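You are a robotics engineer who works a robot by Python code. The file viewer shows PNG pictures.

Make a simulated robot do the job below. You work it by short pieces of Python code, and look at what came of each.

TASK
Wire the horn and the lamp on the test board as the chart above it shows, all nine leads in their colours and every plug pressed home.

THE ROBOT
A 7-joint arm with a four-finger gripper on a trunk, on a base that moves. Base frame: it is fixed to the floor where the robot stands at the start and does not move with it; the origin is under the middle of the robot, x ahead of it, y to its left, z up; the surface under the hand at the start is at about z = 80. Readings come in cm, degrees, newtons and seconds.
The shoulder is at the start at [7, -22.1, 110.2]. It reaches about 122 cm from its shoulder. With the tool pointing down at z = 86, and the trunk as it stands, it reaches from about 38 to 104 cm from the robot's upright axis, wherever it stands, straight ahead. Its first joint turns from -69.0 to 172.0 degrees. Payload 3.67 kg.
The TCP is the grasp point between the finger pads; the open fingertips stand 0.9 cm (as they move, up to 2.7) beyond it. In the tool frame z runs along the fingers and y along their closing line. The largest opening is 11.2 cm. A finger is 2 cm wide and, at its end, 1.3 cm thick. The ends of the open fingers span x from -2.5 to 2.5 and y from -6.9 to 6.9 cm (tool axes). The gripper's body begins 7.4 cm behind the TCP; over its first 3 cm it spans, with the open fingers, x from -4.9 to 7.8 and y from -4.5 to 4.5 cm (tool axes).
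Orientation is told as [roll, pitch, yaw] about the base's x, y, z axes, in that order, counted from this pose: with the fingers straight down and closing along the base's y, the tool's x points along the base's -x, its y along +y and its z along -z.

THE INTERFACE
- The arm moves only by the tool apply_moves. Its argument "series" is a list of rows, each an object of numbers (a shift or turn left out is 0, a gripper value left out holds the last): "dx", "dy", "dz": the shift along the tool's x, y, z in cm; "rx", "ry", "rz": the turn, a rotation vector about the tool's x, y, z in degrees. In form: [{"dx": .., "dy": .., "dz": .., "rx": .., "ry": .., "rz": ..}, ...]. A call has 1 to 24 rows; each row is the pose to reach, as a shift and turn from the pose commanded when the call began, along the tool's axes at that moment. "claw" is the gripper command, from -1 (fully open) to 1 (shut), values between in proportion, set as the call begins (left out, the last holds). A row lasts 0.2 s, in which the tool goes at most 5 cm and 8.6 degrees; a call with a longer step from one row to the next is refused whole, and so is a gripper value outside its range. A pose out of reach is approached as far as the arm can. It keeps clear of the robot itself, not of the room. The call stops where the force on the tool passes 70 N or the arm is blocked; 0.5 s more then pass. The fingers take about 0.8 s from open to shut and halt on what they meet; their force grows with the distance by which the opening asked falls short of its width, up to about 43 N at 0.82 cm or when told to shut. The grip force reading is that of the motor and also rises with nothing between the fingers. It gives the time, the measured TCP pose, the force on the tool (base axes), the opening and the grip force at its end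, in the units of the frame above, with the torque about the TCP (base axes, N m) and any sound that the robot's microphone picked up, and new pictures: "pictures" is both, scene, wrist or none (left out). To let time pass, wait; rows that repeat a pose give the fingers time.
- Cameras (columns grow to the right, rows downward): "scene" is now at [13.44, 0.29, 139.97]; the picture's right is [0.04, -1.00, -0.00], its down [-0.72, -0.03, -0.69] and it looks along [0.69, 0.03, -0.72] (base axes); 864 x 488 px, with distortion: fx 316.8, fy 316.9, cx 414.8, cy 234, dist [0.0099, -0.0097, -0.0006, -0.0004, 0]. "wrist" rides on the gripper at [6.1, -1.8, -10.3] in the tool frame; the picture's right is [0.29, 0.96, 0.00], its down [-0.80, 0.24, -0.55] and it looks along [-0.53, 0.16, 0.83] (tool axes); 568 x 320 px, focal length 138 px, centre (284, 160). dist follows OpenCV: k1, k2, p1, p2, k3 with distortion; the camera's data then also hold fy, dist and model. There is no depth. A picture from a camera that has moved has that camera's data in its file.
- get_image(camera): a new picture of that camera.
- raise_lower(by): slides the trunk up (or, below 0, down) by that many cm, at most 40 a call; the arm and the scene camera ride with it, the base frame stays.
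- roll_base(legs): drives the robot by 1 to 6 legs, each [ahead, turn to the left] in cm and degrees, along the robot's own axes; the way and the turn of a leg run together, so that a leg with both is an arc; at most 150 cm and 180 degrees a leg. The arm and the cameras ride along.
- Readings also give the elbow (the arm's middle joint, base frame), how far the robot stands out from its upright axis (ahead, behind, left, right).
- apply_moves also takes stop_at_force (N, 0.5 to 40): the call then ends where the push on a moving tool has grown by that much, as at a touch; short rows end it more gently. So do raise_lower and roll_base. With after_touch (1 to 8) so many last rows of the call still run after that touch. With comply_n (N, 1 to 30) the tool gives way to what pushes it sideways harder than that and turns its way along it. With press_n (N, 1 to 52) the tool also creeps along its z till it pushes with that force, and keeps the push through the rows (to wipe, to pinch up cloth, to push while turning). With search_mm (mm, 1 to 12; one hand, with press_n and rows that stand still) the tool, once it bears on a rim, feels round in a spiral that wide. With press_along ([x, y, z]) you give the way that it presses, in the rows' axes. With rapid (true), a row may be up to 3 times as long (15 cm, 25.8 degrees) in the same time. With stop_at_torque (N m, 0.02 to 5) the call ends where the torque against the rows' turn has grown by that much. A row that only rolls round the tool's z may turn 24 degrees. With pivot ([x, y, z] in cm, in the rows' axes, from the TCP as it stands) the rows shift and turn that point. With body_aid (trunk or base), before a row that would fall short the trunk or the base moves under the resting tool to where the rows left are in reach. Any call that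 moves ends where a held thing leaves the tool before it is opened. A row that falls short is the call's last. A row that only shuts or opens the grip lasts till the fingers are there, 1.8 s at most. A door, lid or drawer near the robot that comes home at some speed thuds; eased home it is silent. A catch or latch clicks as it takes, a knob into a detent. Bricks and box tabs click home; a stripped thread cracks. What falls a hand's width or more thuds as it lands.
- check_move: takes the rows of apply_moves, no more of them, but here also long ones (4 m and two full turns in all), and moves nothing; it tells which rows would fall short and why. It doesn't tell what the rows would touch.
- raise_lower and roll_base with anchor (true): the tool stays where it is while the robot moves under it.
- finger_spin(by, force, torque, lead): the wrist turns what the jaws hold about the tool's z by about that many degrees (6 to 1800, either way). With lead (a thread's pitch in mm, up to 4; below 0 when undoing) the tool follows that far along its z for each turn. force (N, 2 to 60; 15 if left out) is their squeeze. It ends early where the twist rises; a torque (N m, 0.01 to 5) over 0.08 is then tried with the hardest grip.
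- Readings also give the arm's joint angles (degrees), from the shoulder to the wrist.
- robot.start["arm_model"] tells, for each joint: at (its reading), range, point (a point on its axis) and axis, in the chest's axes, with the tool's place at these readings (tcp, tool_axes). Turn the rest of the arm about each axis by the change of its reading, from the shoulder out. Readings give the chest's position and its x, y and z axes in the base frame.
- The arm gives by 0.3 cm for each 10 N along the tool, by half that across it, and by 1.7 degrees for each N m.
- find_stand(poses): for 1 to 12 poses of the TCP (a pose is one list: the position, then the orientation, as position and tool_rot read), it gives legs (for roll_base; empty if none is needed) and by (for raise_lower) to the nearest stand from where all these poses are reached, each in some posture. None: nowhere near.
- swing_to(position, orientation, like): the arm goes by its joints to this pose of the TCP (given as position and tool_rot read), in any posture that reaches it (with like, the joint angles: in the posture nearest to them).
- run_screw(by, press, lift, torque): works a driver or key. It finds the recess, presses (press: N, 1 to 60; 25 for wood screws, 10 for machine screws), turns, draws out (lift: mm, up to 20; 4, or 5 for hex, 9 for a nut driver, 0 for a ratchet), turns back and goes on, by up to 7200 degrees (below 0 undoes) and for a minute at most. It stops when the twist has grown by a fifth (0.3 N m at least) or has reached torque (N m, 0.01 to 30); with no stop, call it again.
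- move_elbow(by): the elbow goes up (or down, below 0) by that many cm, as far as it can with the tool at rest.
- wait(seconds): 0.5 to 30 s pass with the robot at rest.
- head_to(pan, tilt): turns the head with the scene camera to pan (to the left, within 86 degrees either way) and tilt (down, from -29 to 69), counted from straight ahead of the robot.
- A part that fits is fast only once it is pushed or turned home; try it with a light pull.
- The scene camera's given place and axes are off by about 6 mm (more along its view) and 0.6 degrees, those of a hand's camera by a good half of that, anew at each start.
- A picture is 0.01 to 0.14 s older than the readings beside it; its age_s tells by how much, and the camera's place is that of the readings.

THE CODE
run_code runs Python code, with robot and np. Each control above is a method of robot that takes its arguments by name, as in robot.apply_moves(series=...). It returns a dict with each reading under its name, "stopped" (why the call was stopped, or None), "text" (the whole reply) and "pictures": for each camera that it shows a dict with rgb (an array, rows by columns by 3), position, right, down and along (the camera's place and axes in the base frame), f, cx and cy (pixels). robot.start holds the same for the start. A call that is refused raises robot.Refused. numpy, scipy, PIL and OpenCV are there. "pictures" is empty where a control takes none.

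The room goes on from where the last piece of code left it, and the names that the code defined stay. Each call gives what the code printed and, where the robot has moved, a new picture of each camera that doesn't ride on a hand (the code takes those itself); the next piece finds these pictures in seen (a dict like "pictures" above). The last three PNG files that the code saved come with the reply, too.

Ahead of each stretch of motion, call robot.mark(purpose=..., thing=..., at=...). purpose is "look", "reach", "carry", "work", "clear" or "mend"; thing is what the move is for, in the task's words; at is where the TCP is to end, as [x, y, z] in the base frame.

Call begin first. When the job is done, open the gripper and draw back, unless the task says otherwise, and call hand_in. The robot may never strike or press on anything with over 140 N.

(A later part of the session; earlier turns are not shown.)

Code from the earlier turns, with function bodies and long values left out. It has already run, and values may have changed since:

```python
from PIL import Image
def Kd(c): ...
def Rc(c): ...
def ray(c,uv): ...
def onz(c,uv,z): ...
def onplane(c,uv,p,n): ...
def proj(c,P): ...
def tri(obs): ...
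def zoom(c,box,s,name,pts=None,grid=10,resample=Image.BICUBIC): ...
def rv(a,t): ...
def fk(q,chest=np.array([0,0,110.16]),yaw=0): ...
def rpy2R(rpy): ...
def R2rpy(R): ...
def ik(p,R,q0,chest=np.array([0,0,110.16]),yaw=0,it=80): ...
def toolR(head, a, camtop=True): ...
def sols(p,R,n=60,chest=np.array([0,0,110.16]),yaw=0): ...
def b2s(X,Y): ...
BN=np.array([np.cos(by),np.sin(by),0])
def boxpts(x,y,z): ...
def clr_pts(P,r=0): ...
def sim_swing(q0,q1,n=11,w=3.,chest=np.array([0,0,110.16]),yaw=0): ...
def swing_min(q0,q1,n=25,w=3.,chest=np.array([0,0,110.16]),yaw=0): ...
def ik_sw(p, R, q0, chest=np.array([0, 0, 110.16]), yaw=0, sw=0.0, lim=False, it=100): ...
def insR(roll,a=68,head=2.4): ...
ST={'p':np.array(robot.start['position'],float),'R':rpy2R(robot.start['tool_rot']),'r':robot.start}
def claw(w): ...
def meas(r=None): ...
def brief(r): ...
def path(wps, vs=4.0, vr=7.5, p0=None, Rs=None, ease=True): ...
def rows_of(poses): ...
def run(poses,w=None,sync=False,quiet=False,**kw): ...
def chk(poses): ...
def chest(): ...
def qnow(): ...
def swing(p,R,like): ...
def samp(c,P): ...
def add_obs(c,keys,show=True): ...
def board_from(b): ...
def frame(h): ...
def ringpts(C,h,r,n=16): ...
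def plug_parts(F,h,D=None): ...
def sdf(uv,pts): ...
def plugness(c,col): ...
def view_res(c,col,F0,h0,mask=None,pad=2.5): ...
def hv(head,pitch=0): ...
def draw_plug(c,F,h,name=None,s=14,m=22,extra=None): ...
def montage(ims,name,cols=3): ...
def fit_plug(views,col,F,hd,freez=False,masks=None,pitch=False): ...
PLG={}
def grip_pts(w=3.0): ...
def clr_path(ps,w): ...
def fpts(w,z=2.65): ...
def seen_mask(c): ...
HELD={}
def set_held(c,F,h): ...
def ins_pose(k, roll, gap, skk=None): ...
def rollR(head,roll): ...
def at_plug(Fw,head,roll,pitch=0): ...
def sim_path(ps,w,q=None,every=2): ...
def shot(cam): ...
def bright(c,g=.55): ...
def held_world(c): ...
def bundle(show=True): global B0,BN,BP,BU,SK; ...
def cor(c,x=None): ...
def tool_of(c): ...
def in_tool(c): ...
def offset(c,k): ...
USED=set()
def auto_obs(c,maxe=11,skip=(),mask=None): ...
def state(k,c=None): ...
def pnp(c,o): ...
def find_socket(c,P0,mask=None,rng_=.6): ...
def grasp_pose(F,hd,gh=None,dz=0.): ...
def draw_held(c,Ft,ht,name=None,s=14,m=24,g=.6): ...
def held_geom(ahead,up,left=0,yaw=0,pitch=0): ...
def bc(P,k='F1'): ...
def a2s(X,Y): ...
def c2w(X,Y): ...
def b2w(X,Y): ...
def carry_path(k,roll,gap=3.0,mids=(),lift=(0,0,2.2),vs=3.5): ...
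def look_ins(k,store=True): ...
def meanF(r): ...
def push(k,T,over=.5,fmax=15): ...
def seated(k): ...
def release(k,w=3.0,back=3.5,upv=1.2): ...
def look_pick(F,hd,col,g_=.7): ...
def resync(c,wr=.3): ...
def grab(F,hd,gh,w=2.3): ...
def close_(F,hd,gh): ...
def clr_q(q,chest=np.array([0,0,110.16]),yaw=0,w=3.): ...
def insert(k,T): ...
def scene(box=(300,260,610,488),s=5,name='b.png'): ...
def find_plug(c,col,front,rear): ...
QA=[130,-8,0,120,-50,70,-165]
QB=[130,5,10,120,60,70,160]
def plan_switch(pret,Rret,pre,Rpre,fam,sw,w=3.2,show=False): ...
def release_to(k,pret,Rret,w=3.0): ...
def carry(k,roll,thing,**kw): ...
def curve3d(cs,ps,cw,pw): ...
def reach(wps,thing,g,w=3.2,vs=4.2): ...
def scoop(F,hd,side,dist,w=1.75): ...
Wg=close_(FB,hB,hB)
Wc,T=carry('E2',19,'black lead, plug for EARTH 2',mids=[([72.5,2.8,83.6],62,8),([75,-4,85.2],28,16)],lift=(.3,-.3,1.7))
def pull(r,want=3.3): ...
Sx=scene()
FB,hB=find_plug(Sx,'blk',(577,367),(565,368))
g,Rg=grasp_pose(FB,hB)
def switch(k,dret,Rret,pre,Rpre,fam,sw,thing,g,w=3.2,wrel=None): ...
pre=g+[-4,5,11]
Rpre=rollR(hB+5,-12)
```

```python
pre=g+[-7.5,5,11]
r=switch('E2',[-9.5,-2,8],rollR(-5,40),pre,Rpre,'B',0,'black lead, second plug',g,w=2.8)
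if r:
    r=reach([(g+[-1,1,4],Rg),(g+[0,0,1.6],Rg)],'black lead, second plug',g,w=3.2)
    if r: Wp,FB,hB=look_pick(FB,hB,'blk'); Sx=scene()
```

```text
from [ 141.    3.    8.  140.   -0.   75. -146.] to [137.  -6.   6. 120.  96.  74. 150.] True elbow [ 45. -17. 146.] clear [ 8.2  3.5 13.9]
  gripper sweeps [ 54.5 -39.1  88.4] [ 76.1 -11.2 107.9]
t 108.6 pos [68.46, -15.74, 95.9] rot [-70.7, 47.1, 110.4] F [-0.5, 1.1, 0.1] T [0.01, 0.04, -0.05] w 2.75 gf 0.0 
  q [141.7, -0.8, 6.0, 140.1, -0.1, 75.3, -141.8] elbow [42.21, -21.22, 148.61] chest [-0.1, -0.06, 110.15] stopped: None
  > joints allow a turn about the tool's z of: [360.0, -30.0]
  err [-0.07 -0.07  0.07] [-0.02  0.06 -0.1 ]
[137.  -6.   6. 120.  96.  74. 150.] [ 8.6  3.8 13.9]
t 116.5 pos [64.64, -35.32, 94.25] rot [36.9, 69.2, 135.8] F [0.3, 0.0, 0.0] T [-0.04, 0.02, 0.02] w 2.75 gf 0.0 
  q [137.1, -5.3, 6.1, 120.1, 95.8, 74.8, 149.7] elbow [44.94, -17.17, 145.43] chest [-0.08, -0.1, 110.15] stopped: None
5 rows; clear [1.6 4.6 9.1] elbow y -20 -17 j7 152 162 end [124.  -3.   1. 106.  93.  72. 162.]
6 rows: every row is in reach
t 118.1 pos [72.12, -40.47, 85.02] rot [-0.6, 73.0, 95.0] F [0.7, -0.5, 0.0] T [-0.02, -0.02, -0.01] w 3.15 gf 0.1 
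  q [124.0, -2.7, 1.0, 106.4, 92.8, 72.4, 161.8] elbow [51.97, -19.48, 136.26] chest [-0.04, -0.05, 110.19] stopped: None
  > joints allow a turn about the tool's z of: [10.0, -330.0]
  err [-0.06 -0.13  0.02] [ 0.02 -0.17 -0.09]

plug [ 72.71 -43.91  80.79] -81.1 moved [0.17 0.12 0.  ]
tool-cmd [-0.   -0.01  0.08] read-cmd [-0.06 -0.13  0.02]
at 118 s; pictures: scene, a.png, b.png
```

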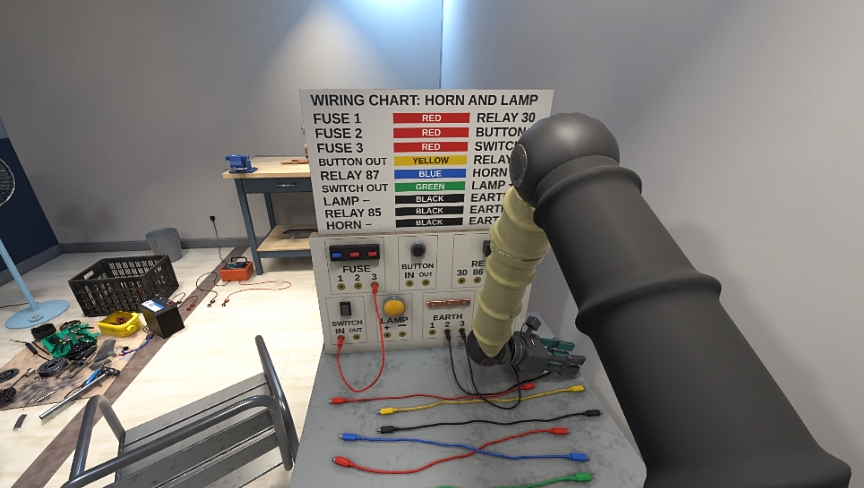

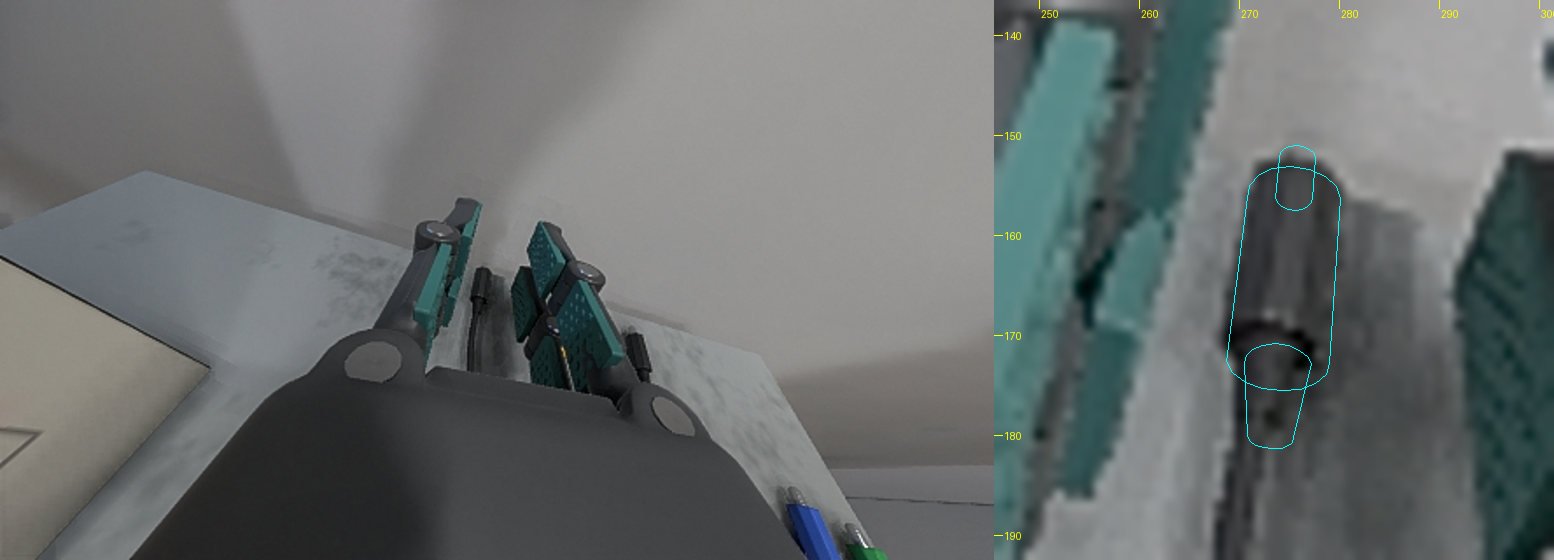

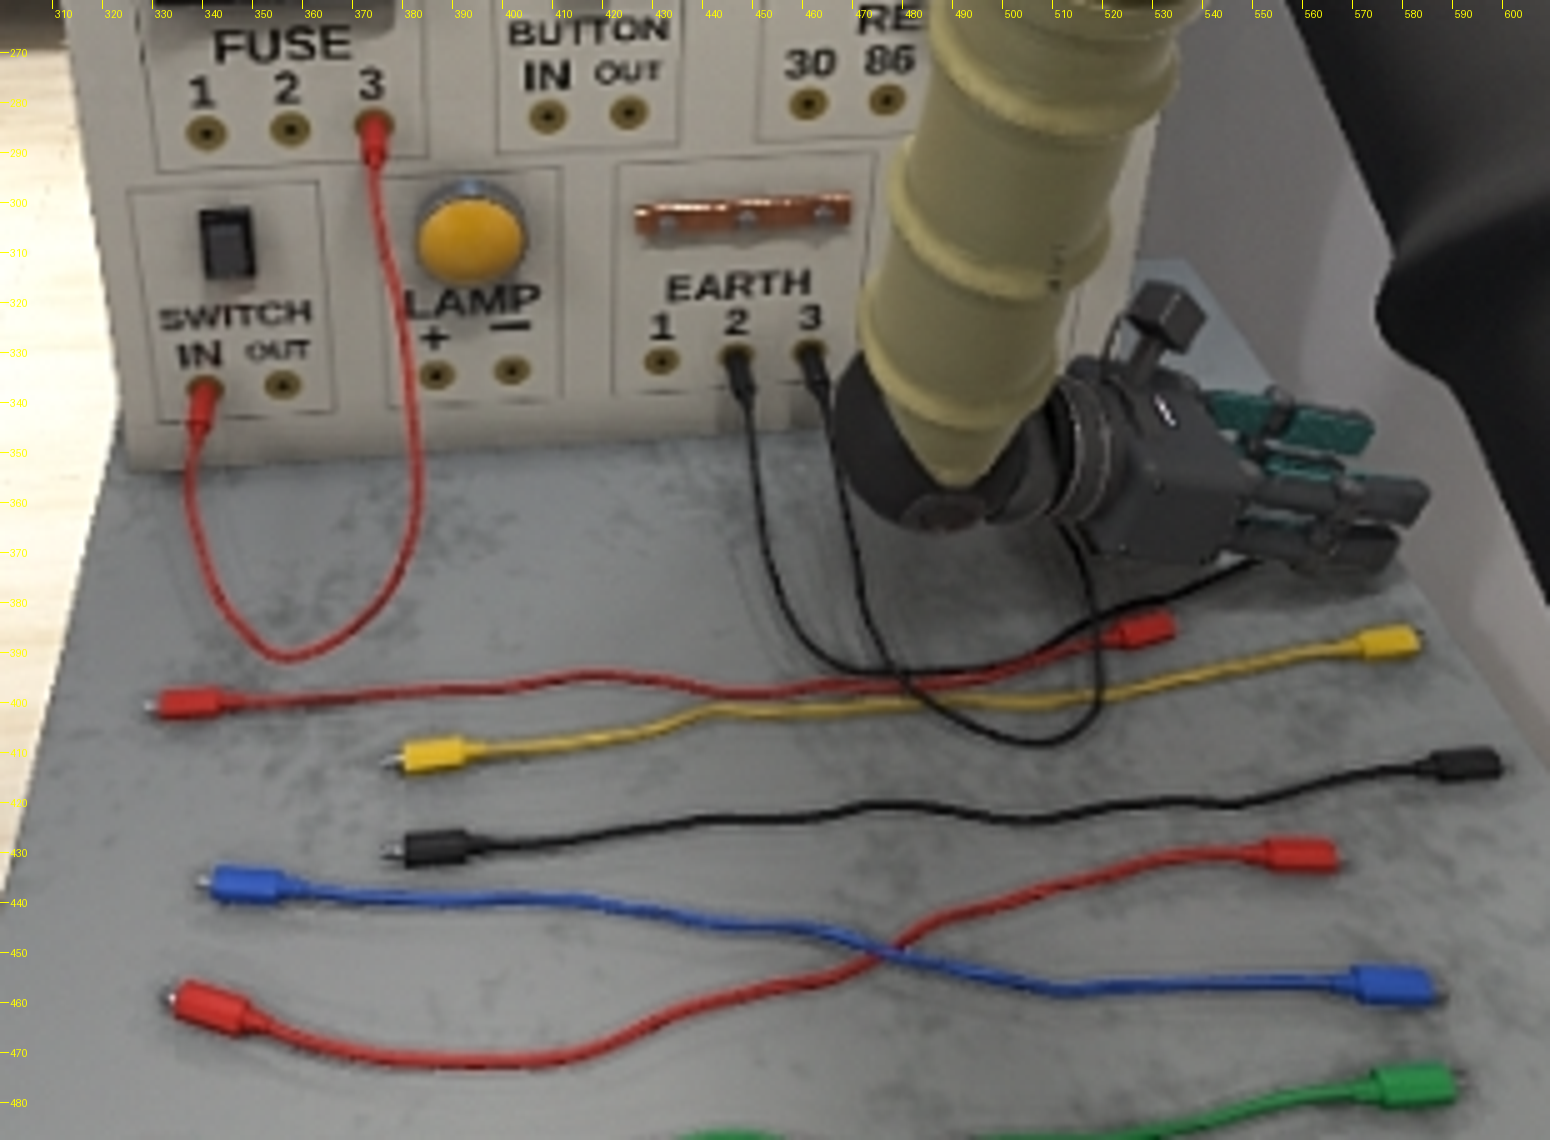

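```python
hB=-82.5; FB=FB+hv(hB)*.15
draw_plug(bright(Wp,.6),FB,hv(hB),'c.png',s=14,m=22)
Wg=grab(FB,hB,hB)
```

```text
t 119.4 pos [72.32, -40.49, 83.22] rot [-0.6, 73.0, 96.8] F [0.7, 0.5, -0.4] T [0.02, -0.01, 0.0] w 2.28 gf 0.0 
  q [122.5, -2.9, 0.7, 106.5, 90.7, 71.5, 163.5] elbow [53.14, -19.81, 134.88] chest [-0.01, -0.06, 110.19] stopped: None
  > joints allow a turn about the tool's z of: [10.0, -330.0]
  err [ 0.07 -0.11 -0.07] [ 0.02 -0.17 -0.13]
t 120.0 pos [72.34, -40.5, 83.19] rot [-0.4, 73.1, 96.8] F [0.2, -0.4, 1.1] T [0.0, 0.0, -0.01] w 1.26 gf 42.8 
  q [122.4, -2.9, 0.7, 106.4, 90.6, 71.5, 163.4] elbow [53.14, -19.81, 134.88] chest [-0.02, -0.05, 110.19] stopped: None
  > mean force: [-0.04, 0.13, -0.06]
  > joints allow a turn about the tool's z of: [10.0, -330.0]
  err [ 0.09 -0.12 -0.1 ] [-0.08 -0.13 -0.32]

corner [ 72.54 -42.33  80.  ] tool-cmd [ 0.02 -0.06 -0.18] ahead 1.74 up 0.79
at 120 s; pictures: scene, c.png, a.png
```

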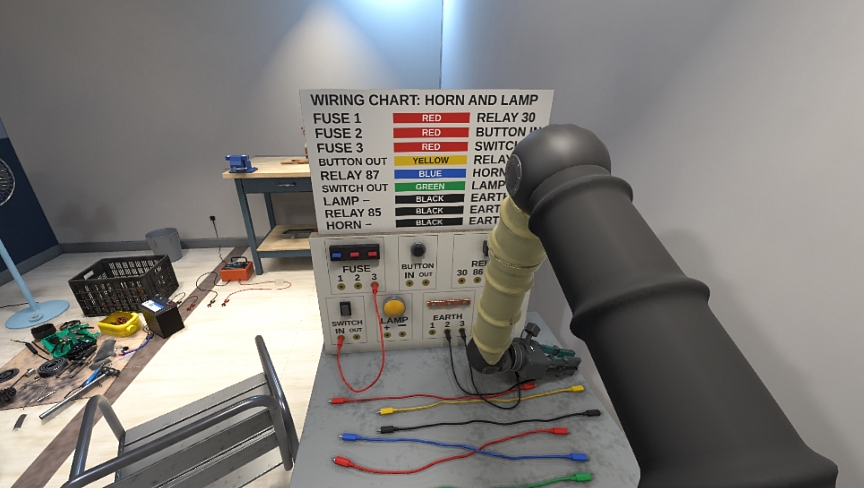

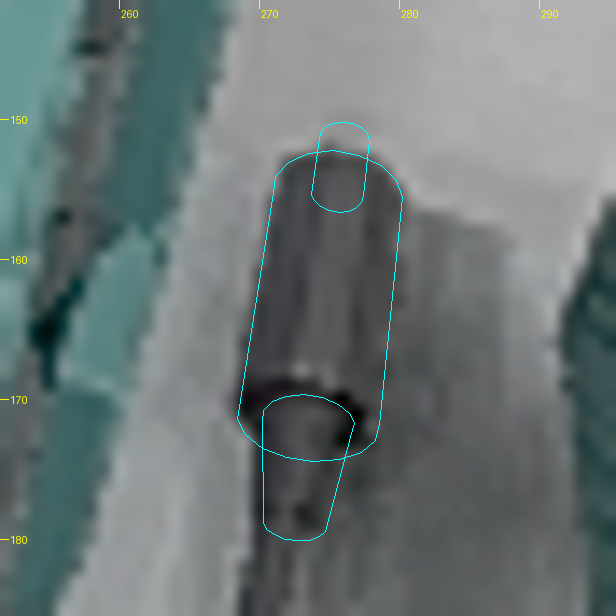

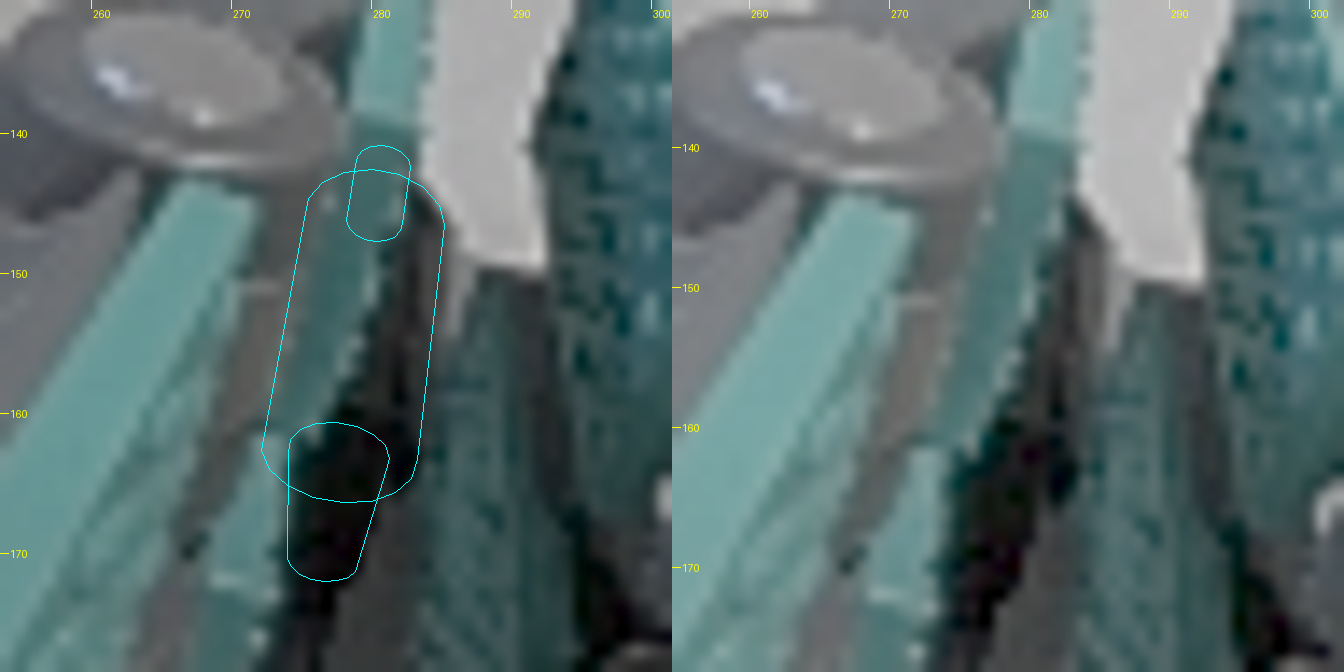

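```python
HELD['F'],HELD['h']=held_geom(1.8,.76,.01)
wps=[(ST['p']+[-.3,.3,2.4],ST['R']),at_plug([63,-40,86.5],-95,-12),at_plug([51,-30,89],-102,-22),at_plug([46.5,-20,93],-98,-25)]
ps=path(wps,vs=3.8); q=sim_path(ps,1.3,every=3); chk(ps)
pin_,Rin=ins_pose('R85',-27,3.0)
ps2=path([at_plug([56,-19,100],-65,-27),at_plug([70,-23,101.5],-20,-27),(pin_-BN*1.5,Rin),(pin_,Rin)],p0=ps[-1][0],Rs=ps[-1][1],vs=4); sim_path(ps2,1.3,q=q,every=3)
```

```text
0 [ 72.  -40.2  85.3] [125.  -3.   1. 108.  91.  72. 162.] True grip [1.9 5.  9.3] arm [ 6.6  7.3 23.3] elb [ 52. -19. 137.]
3 [ 63.4 -36.1  89. ] [129.  -3.   6. 112. 108.  81. 151.] True grip [ 5.3  9.2 13.5] arm [10.1 10.4 23.3] elb [ 50. -19. 140.]
6 [ 54.8 -29.2  90.6] [132.  -5.  13. 119. 119.  86. 151.] True grip [ 6.8 16.7 20.1] arm [11.6 15.1 23.3] elb [ 48. -17. 142.]
9 [ 49.2 -20.2  93.6] [136.  -9.  23. 123. 129.  90. 151.] True grip [ 9.7 22.2 29.2] arm [14.3 18.6 23.3] elb [ 45. -12. 145.]
11 [ 48.  -16.5  95.2] [138. -11.  27. 123. 132.  93. 150.] True grip [11.3 22.2 33. ] arm [15.9 20.6 23.3] elb [ 43. -11. 146.]
12 rows: every row is in reach
0 [ 48.9 -16.1  96.4] [139. -11.  29. 123. 129.  93. 148.] True grip [12.5 21.6 33.5] arm [17.  21.5 23.3] elb [ 42. -10. 147.]
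3 [ 53.9 -15.2 101.5] [146. -10.  33. 127. 112.  91. 138.] True grip [17.6 19.6 34.4] arm [22.1 24.3 23.3] elb [ 38. -11. 151.]
6 [ 59.3 -16.4 103. ] [149.  -7.  31. 133.  88.  84. 134.] True grip [19.1 17.2 33.1] arm [22.5 26.8 23.3] elb [ 36. -14. 153.]
9 [ 65.2 -19.9 103.6] [151.  -0.  21. 138.  57.  74. 134.] True grip [19.7 11.4 29.4] arm [22.5 27.2 23.3] elb [ 35. -20. 154.]
12 [ 71.9 -22.6 103.4] [151.  10.  11. 136.  21.  64. 133.] True grip [19.5  5.6 26.6] arm [22.5 22.9 15. ] elb [ 35. -31. 153.]
14 [ 75.7 -22.8 103.4] [149.  13.   9. 132.  12.  59. 132.] True grip [19.5  3.3 25.6] arm [22.5 19.3 12.3] elb [ 36. -33. 152.]
at 120 s; pictures: scene
```

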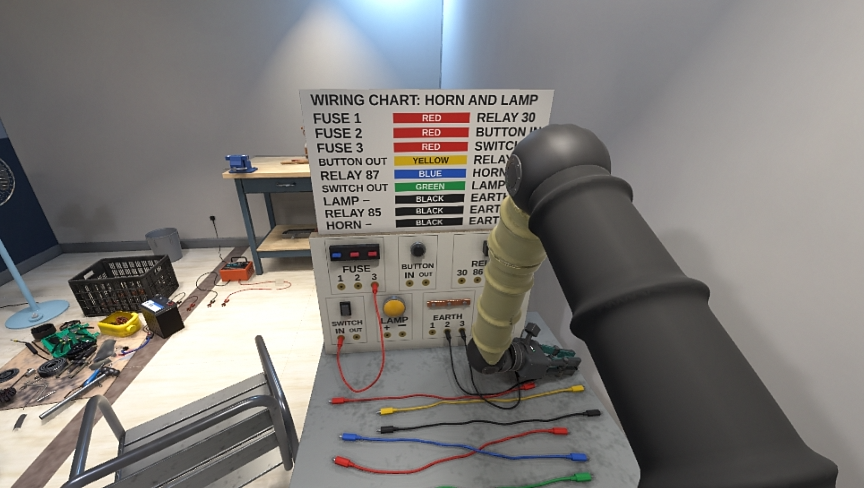

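```python
robot.mark(purpose='carry',thing='black lead, plug for RELAY 85',at=pin_.tolist())
r=run(ps)
Sx=scene(); Wx=shot('wrist'); zoom(Wx,(0,0,568,320),2.5,'a.png',grid=50)
```

```text
t 122.8 pos [48.03, -16.51, 95.23] rot [58.0, 60.2, 136.0] F [-0.5, 0.3, -0.4] T [-0.02, -0.02, 0.01] w 1.26 gf 43.1 
  q [138.2, -11.2, 27.2, 122.9, 132.4, 92.3, 149.8] elbow [43.26, -10.39, 146.06] chest [-0.02, -0.02, 110.18] stopped: None
  > joints allow a turn about the tool's z of: [10.0, -340.0]
  err [ 0.   -0.04  0.02] [-0.12 -0.06 -0.19]
at 123 s; pictures: scene, b.png, a.png
```

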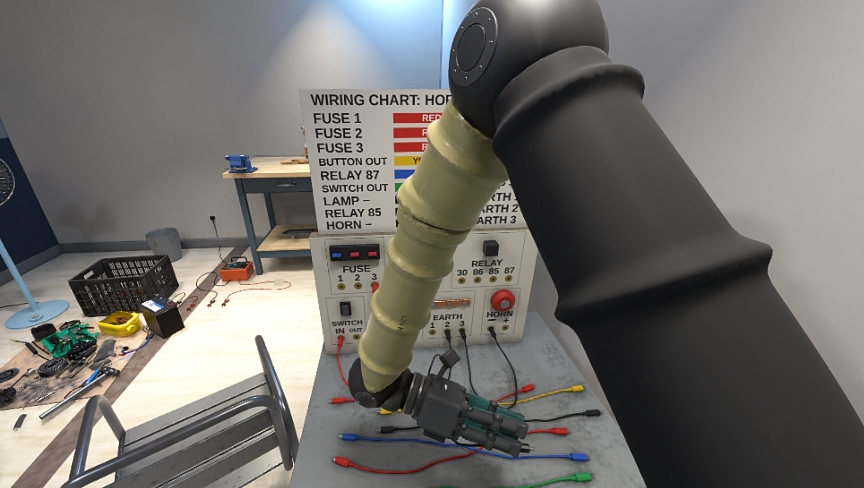

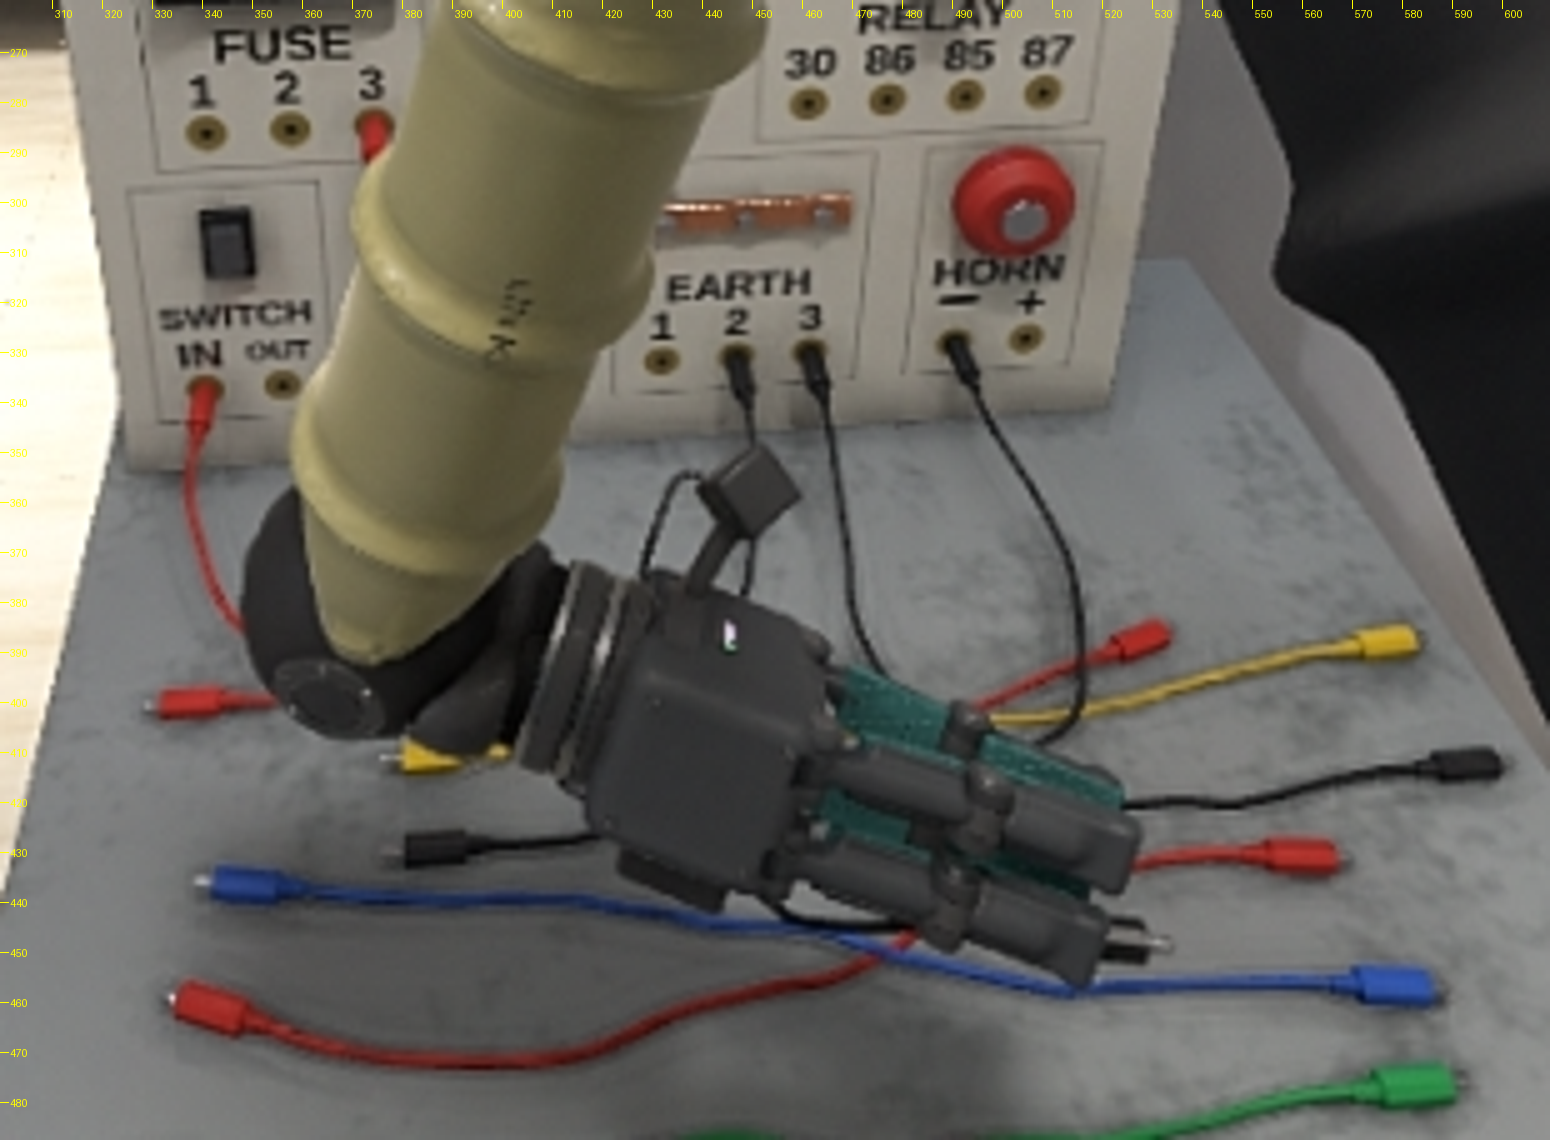

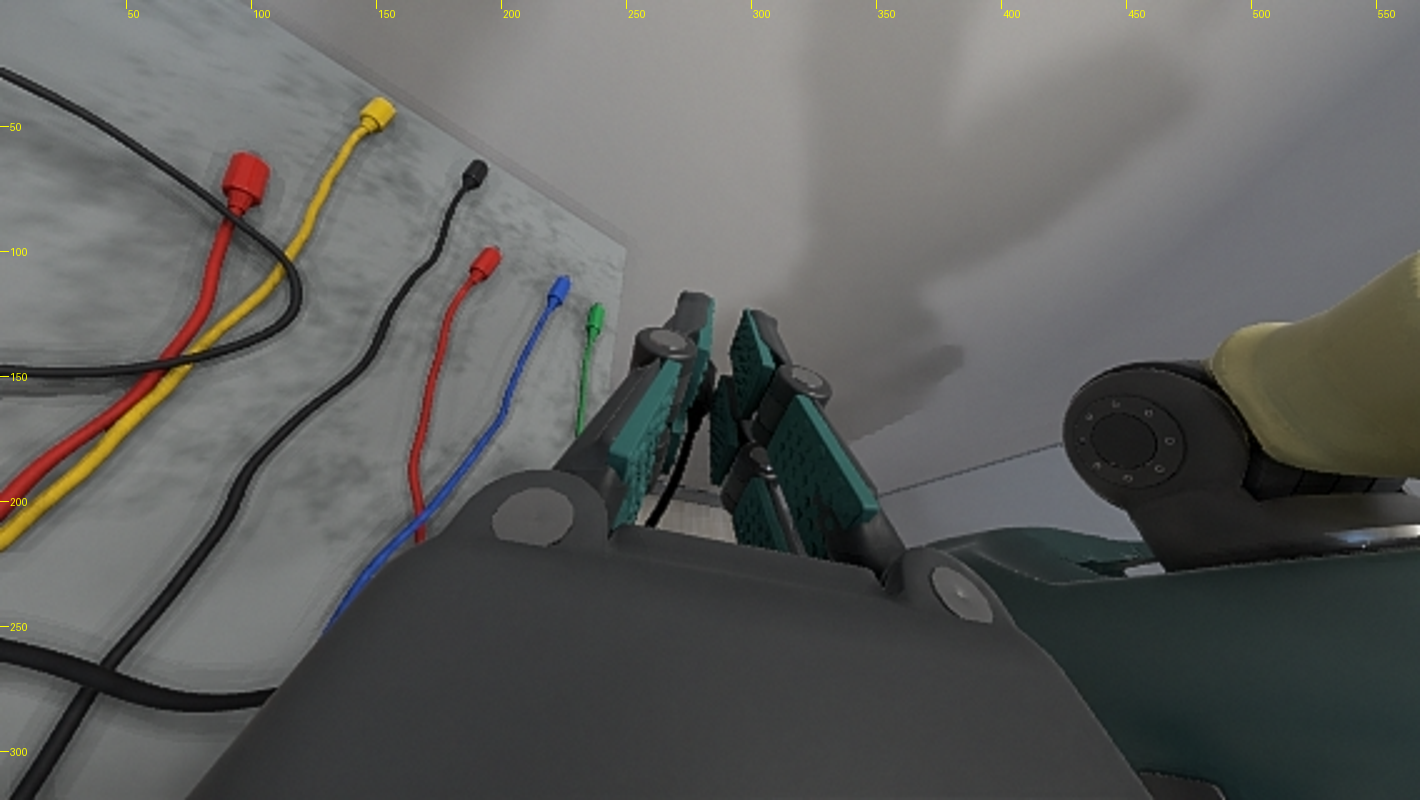

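```python
p_,R_=tool_of(Wx); draw_plug(Sx,p_+R_@HELD['F'],R_@HELD['h'],'c.png',s=20,m=16)
ps2=path([at_plug([56,-19,100],-65,-26),at_plug([70,-23,101.3],-20,-26),(pin_-BN*1.5,Rin),(pin_,Rin)],vs=4)
c=chk(ps2+[ins_pose('R85',-27,-.6)])
if 'every row' in c['text']:
    r=run(ps2); Wc,T=look_ins('R85')
```

```text
16 rows: every row is in reach
t 126.5 pos [75.71, -22.79, 103.48] rot [60.2, 58.3, -121.5] F [-0.3, 0.1, 0.3] T [0.02, -0.02, 0.01] w 1.26 gf 42.9 
  q [149.4, 12.5, 9.0, 132.1, 12.4, 59.1, 132.3] elbow [35.97, -32.78, 152.0] chest [-0.04, -0.04, 110.15] stopped: None
  > joints allow a turn about the tool's z of: [140.0, -60.0]
  err [-0.03 -0.    0.09] [-0.13  0.05 -0.  ]
R30 [-0.07 -0.01] 8.2 0.9  | R86 [-0.06  0.  ] 9.4 0.9  | L- [-0.15 -0.04] 10.0 0.9  | E1 [-0.12 -0.04] 11.0 0.9  | 
pnp [-0.01  0.01 -0.03] [ 0.1  -0.14  0.11] rms px 0.04
R85 tip: gap 2.34  left -0.05  up -0.00  axis: left -0.0 up -0.0 deg
at 127 s; pictures: scene, c.png, a.png
```

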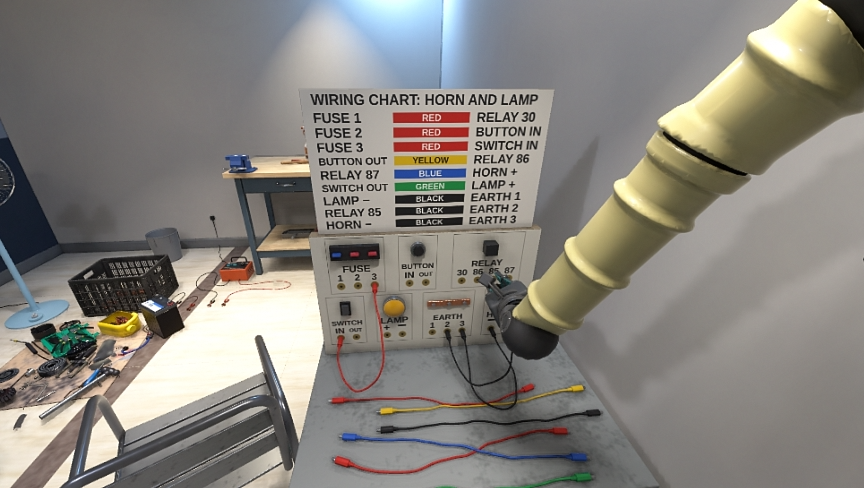

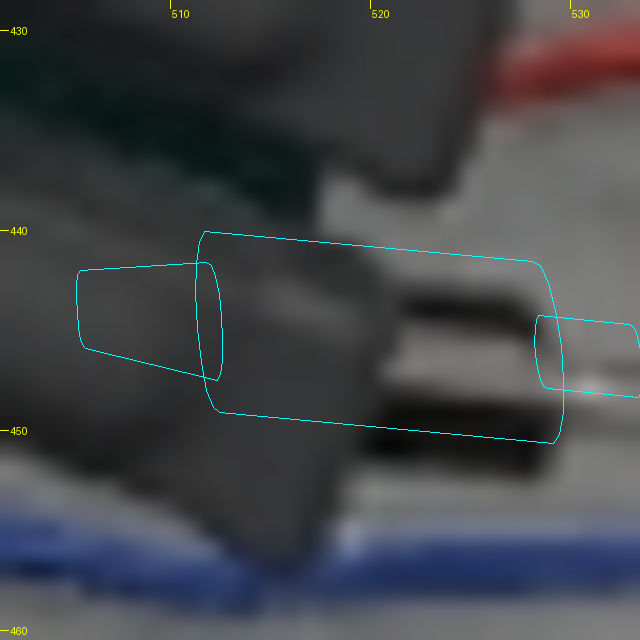

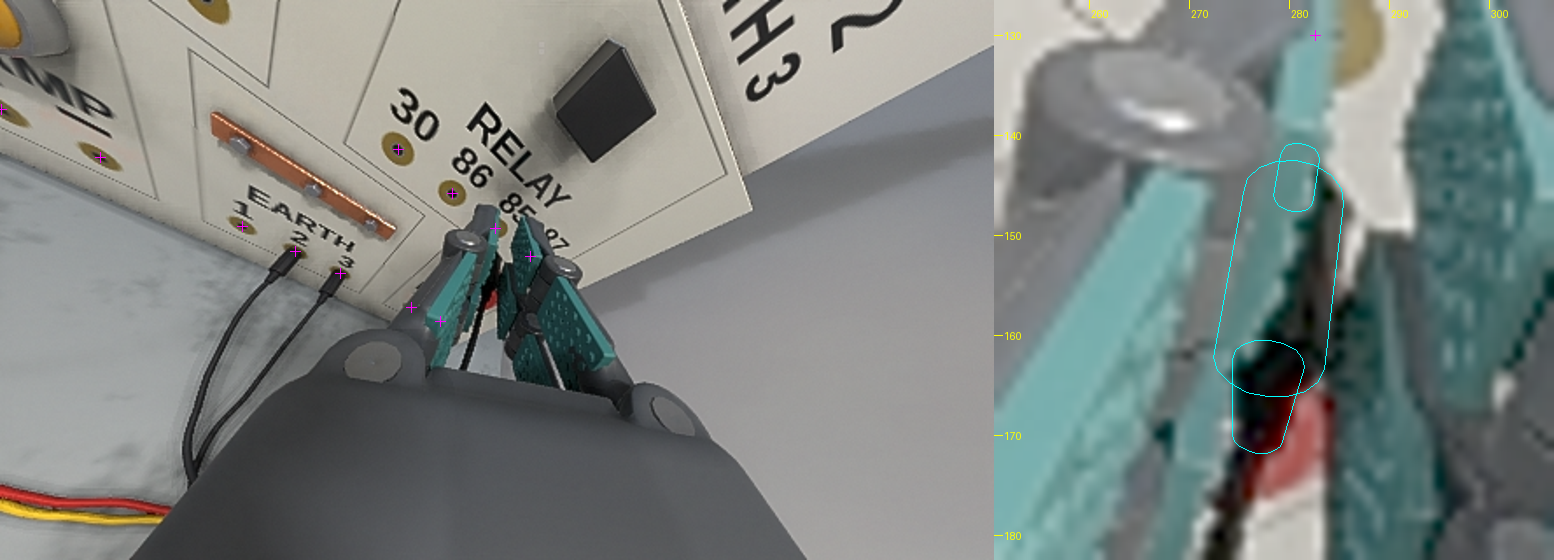

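```python
p_,R_=tool_of(Wx)
P=np.vstack([boxpts([-2.5,-.5,.5,2.5],[.63+1.3],[2.7]),boxpts([-2.5,-.5,.5,2.5],[-.63],[2.7])])@R_.T+p_
draw_plug(bright(Sx,.7),p_+R_@HELD['F'],R_@HELD['h'],'c.png',s=18,m=30,extra=proj(cor(Sx),P))
```

```text
at 127 s; pictures: c.png
```

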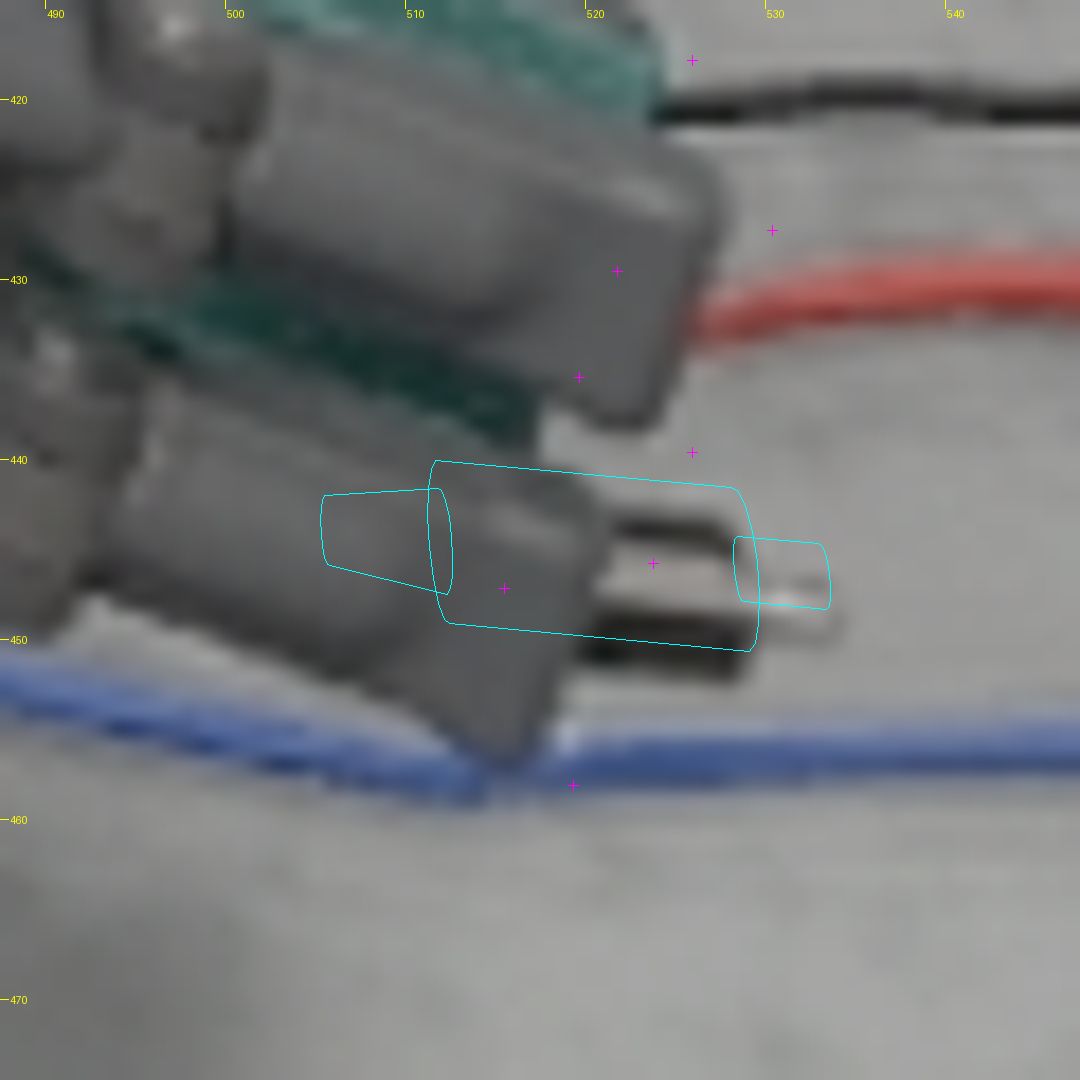

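```python
ok=insert('R85',T)
Sx=scene()
```

```text
t 129.7 pos [78.71, -22.67, 103.51] rot [59.2, 58.2, -122.7] F [-12.4, 0.1, -0.2] T [0.01, 0.3, -0.19] w 1.26 gf 43.2 
  q [147.9, 11.8, 9.4, 127.9, 13.6, 56.1, 131.6] elbow [37.21, -32.1, 151.47] chest [-0.08, 0.06, 109.98] stopped: None
  > joints allow a turn about the tool's z of: [150.0, -60.0]
  > heard: snap
  err [-0.56 -0.09  0.11] [ 0.06  0.55 -0.35]
pull N 1.2 [] None
R30 [ 0.01 -0.05] 8.4 0.9  | R86 [-0.03 -0.04] 9.9 0.8  | L- [ 0.13 -0.14] 8.6 0.9  | E1 [ 0.09 -0.17] 10.1 0.9  | 
pnp [-0.02 -0.04  0.06] [ 0.06  0.06 -0.03] rms px 0.05
R85 tip: gap -0.62  left 0.07  up -0.02  axis: left 0.0 up 0.1 deg
socket from finger corner: ahead,left,up [ 1.88 -0.06  0.74]
NOT SEATED
at 131 s; pictures: scene, a.png, b.png
```

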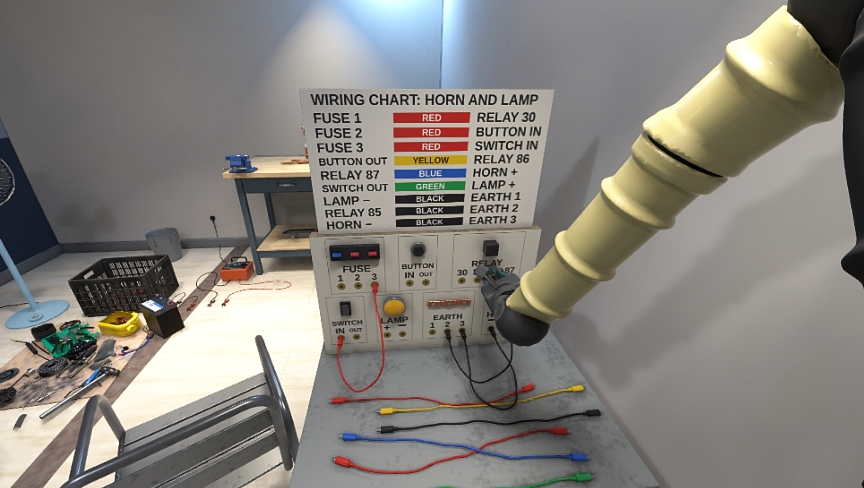

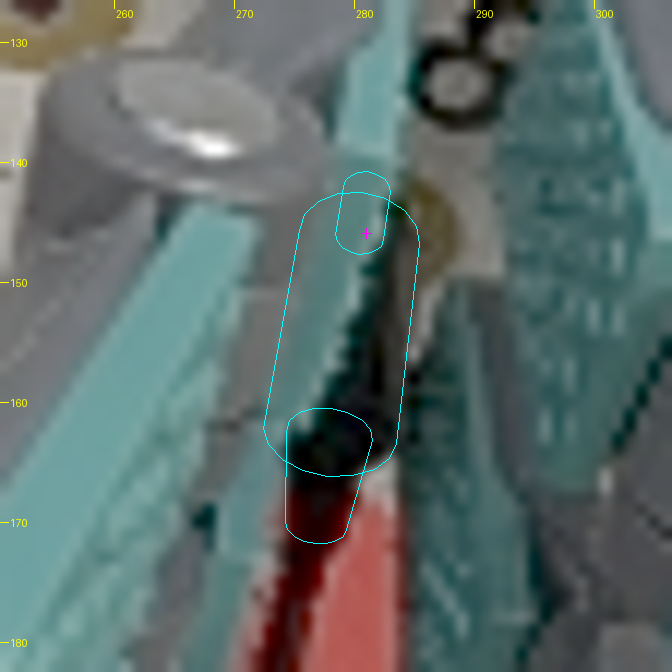

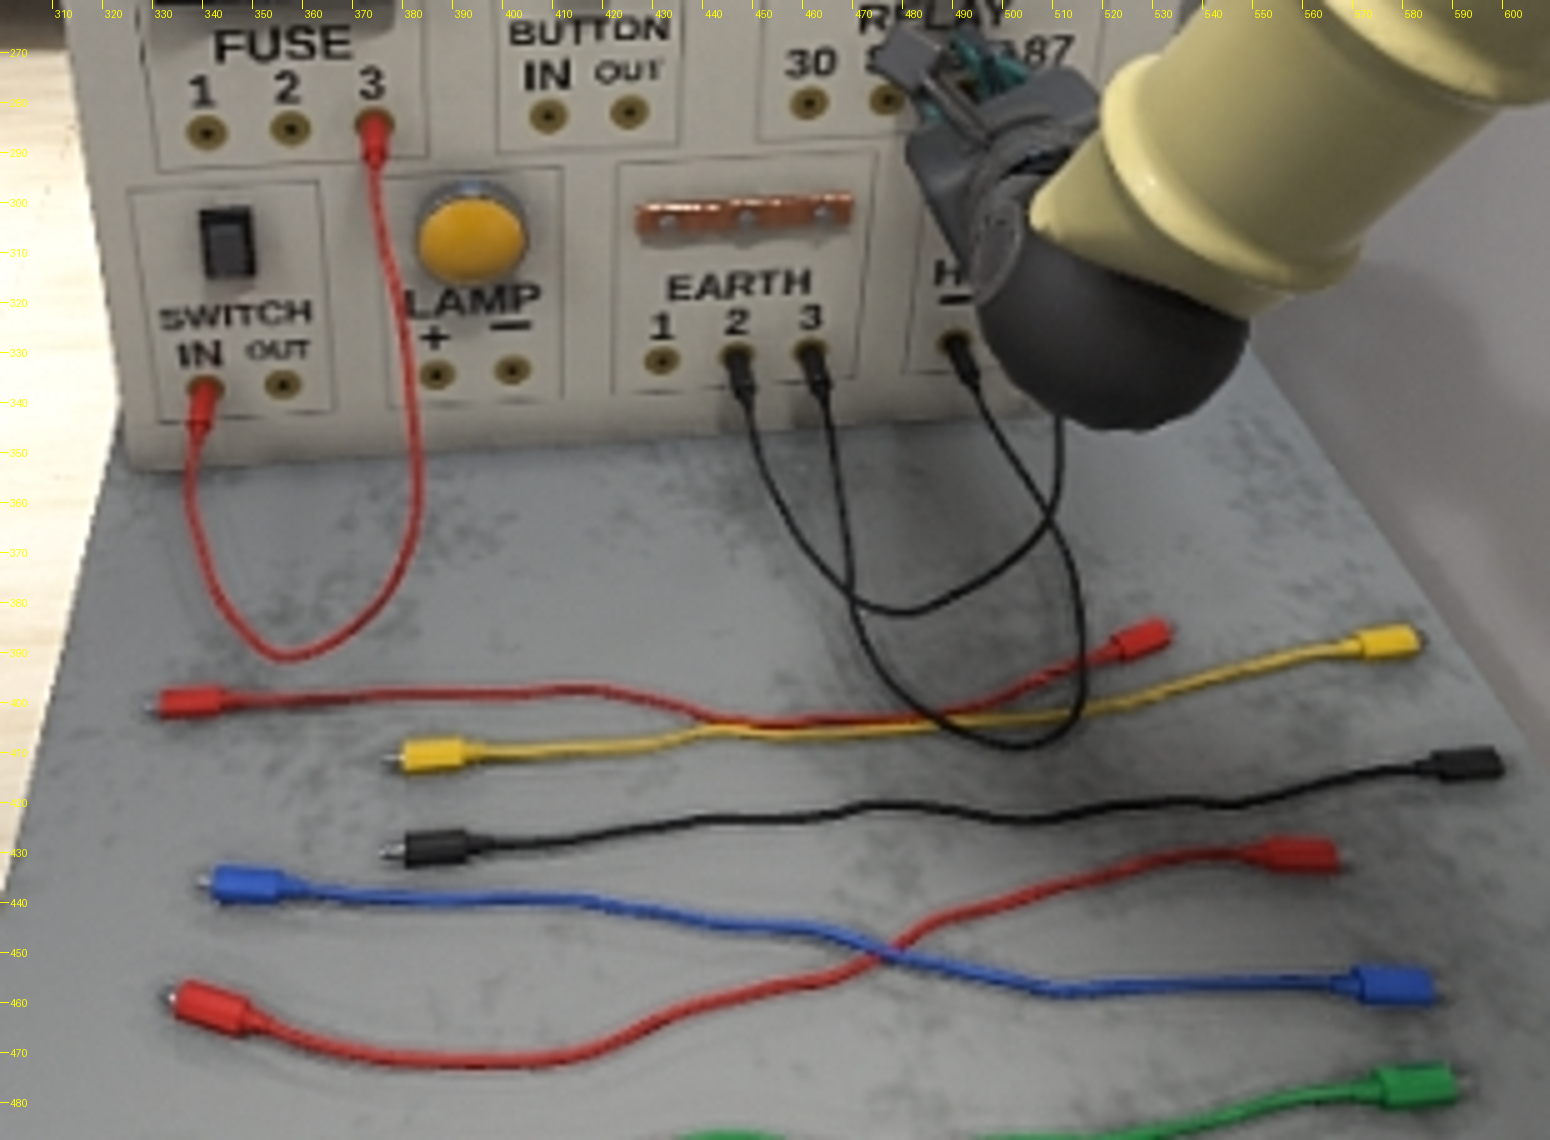

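```python
r=run([(ST['p']-BN*.09,ST['R'])]*3,quiet=True); print('pull',meanF(r)@BN)
c=seated('R85'); resync(c); USED.add('R85')
def pull(r,want=3.8):
    f=-meanF(r)@BN; d=(ST['p']-meas(r)[0])@BN; back=.5*(f*.05+d)+want*.044; p0=ST['p'].copy(); R=ST['R']
    r=run([(p0-BN*back*.6,R)]+[(p0-BN*back,R)]*3,quiet=True)
    if meanF(r)@BN<2: r=run([(ST['p']-BN*.09,R)]*3,quiet=True)
    print('pull N',round(meanF(r)@BN,1),[l for l in r['text'].split('\n') if 'heard' in l],r['stopped']); return r
FB,hB=find_plug(Sx,'blk',(599,412),(586,413))
g,Rg=grasp_pose(FB,hB)
ch=chest()-[0,0,20]
for nm,(pp,RR),q0,sw in [('blkC R',(g,Rg),QB,0),('E1',ins_pose('E1',-12,0),QB,5),('blkC L',grasp_pose(*PLG['blkCL']),QA,0),('L-',ins_pose('L-',32,0),QA,0),('green R',grasp_pose(*PLG['greenR']),QB,5),('SOUT',ins_pose('SOUT',-5,0),QB,15),('L+',ins_pose('L+',40,0),QA,5),('blue L',grasp_pose(*PLG['blueL']),QA,0),('H+',ins_pose('H+',15,0),QA,0)]:
    q0=np.array(q0,float); q0[4]=-np.degrees(np.arctan2(RR[1,2],RR[0,2])); q0[0]=150
    q,ok=ik_sw(pp,RR,q0,ch,sw=sw); print(nm,q.round(0),ok,fk(q,ch)[2][3].round(0))
```

```text
pull 4.517099564190983
R30 [-0.03  0.13] 8.3 0.9  | R86 [-0.02  0.14] 9.5 0.8  | L- [-0.11  0.19] 8.4 0.9  | E1 [-0.06  0.15] 9.5 1.0  | 
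pnp [-0.08  0.07  0.03] [ 0.04 -0.05  0.01] rms px 0.06
R85 tip: gap -0.65  left 0.07  up -0.05  axis: left 0.1 up 0.1 deg
socket from finger corner: ahead,left,up [ 1.85 -0.08  0.78]
blk [ 60.31 -42.65  80.79] -88.5
blkC R [148.  -2.   4. 125. 100.  76. 156.] True [ 37. -20. 133.]
E1 [153.  -3.  17. 126.  25.  49. 151.] True [ 33. -18. 135.]
blkC L [ 149.   -1.    1.  127.  -94.   73. -157.] True [ 37. -21. 133.]
L- [ 153.   -8.   16.  126.    8.   49. -150.] True [ 33. -14. 134.]
green R [154.  -4.  18. 138. 108.  82. 167.] True [ 33. -18. 135.]
SOUT [146.  -7.  37. 116.  46.  57. 139.] True [ 38. -14. 131.]
L+ [ 151.   -6.   21.  125.   11.   52. -149.] True [ 35. -16. 134.]
blue L [ 151.   -5.   10.  131.  -79.   68. -159.] True [ 35. -17. 134.]
H+ [ 154.    5.  -10.  126.  -23.   48. -153.] True [ 33. -27. 135.]
at 131 s; pictures: scene, c.png
```

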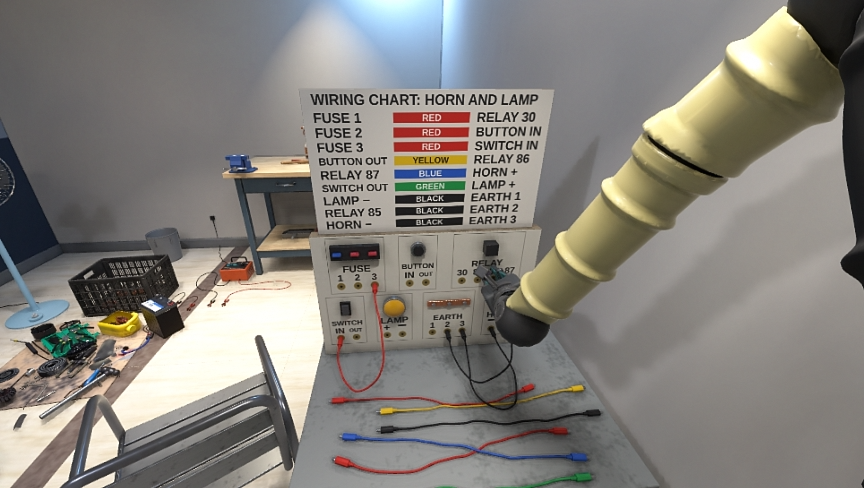

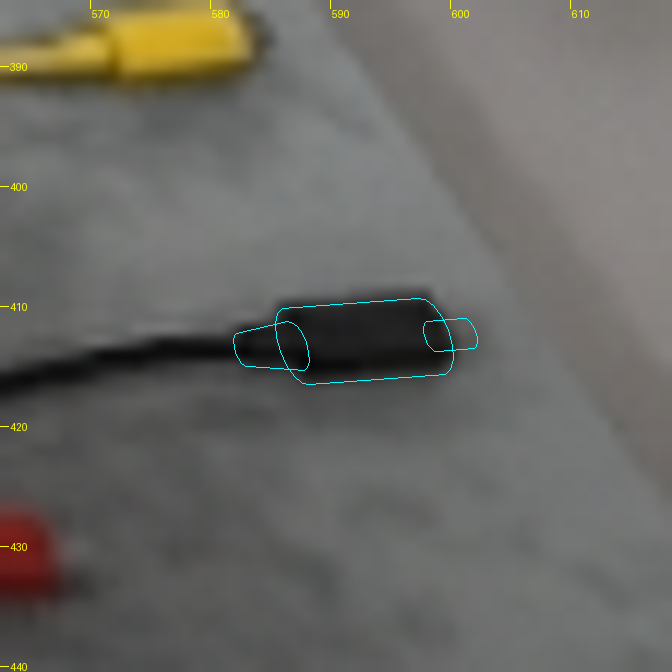

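```python
import inspect
c=scene(box=(200,130,680,488),s=3,name='b.png')
Image.fromarray(c['rgb']).save('a.png')
```

```text
at 131 s; pictures: b.png, a.png
```

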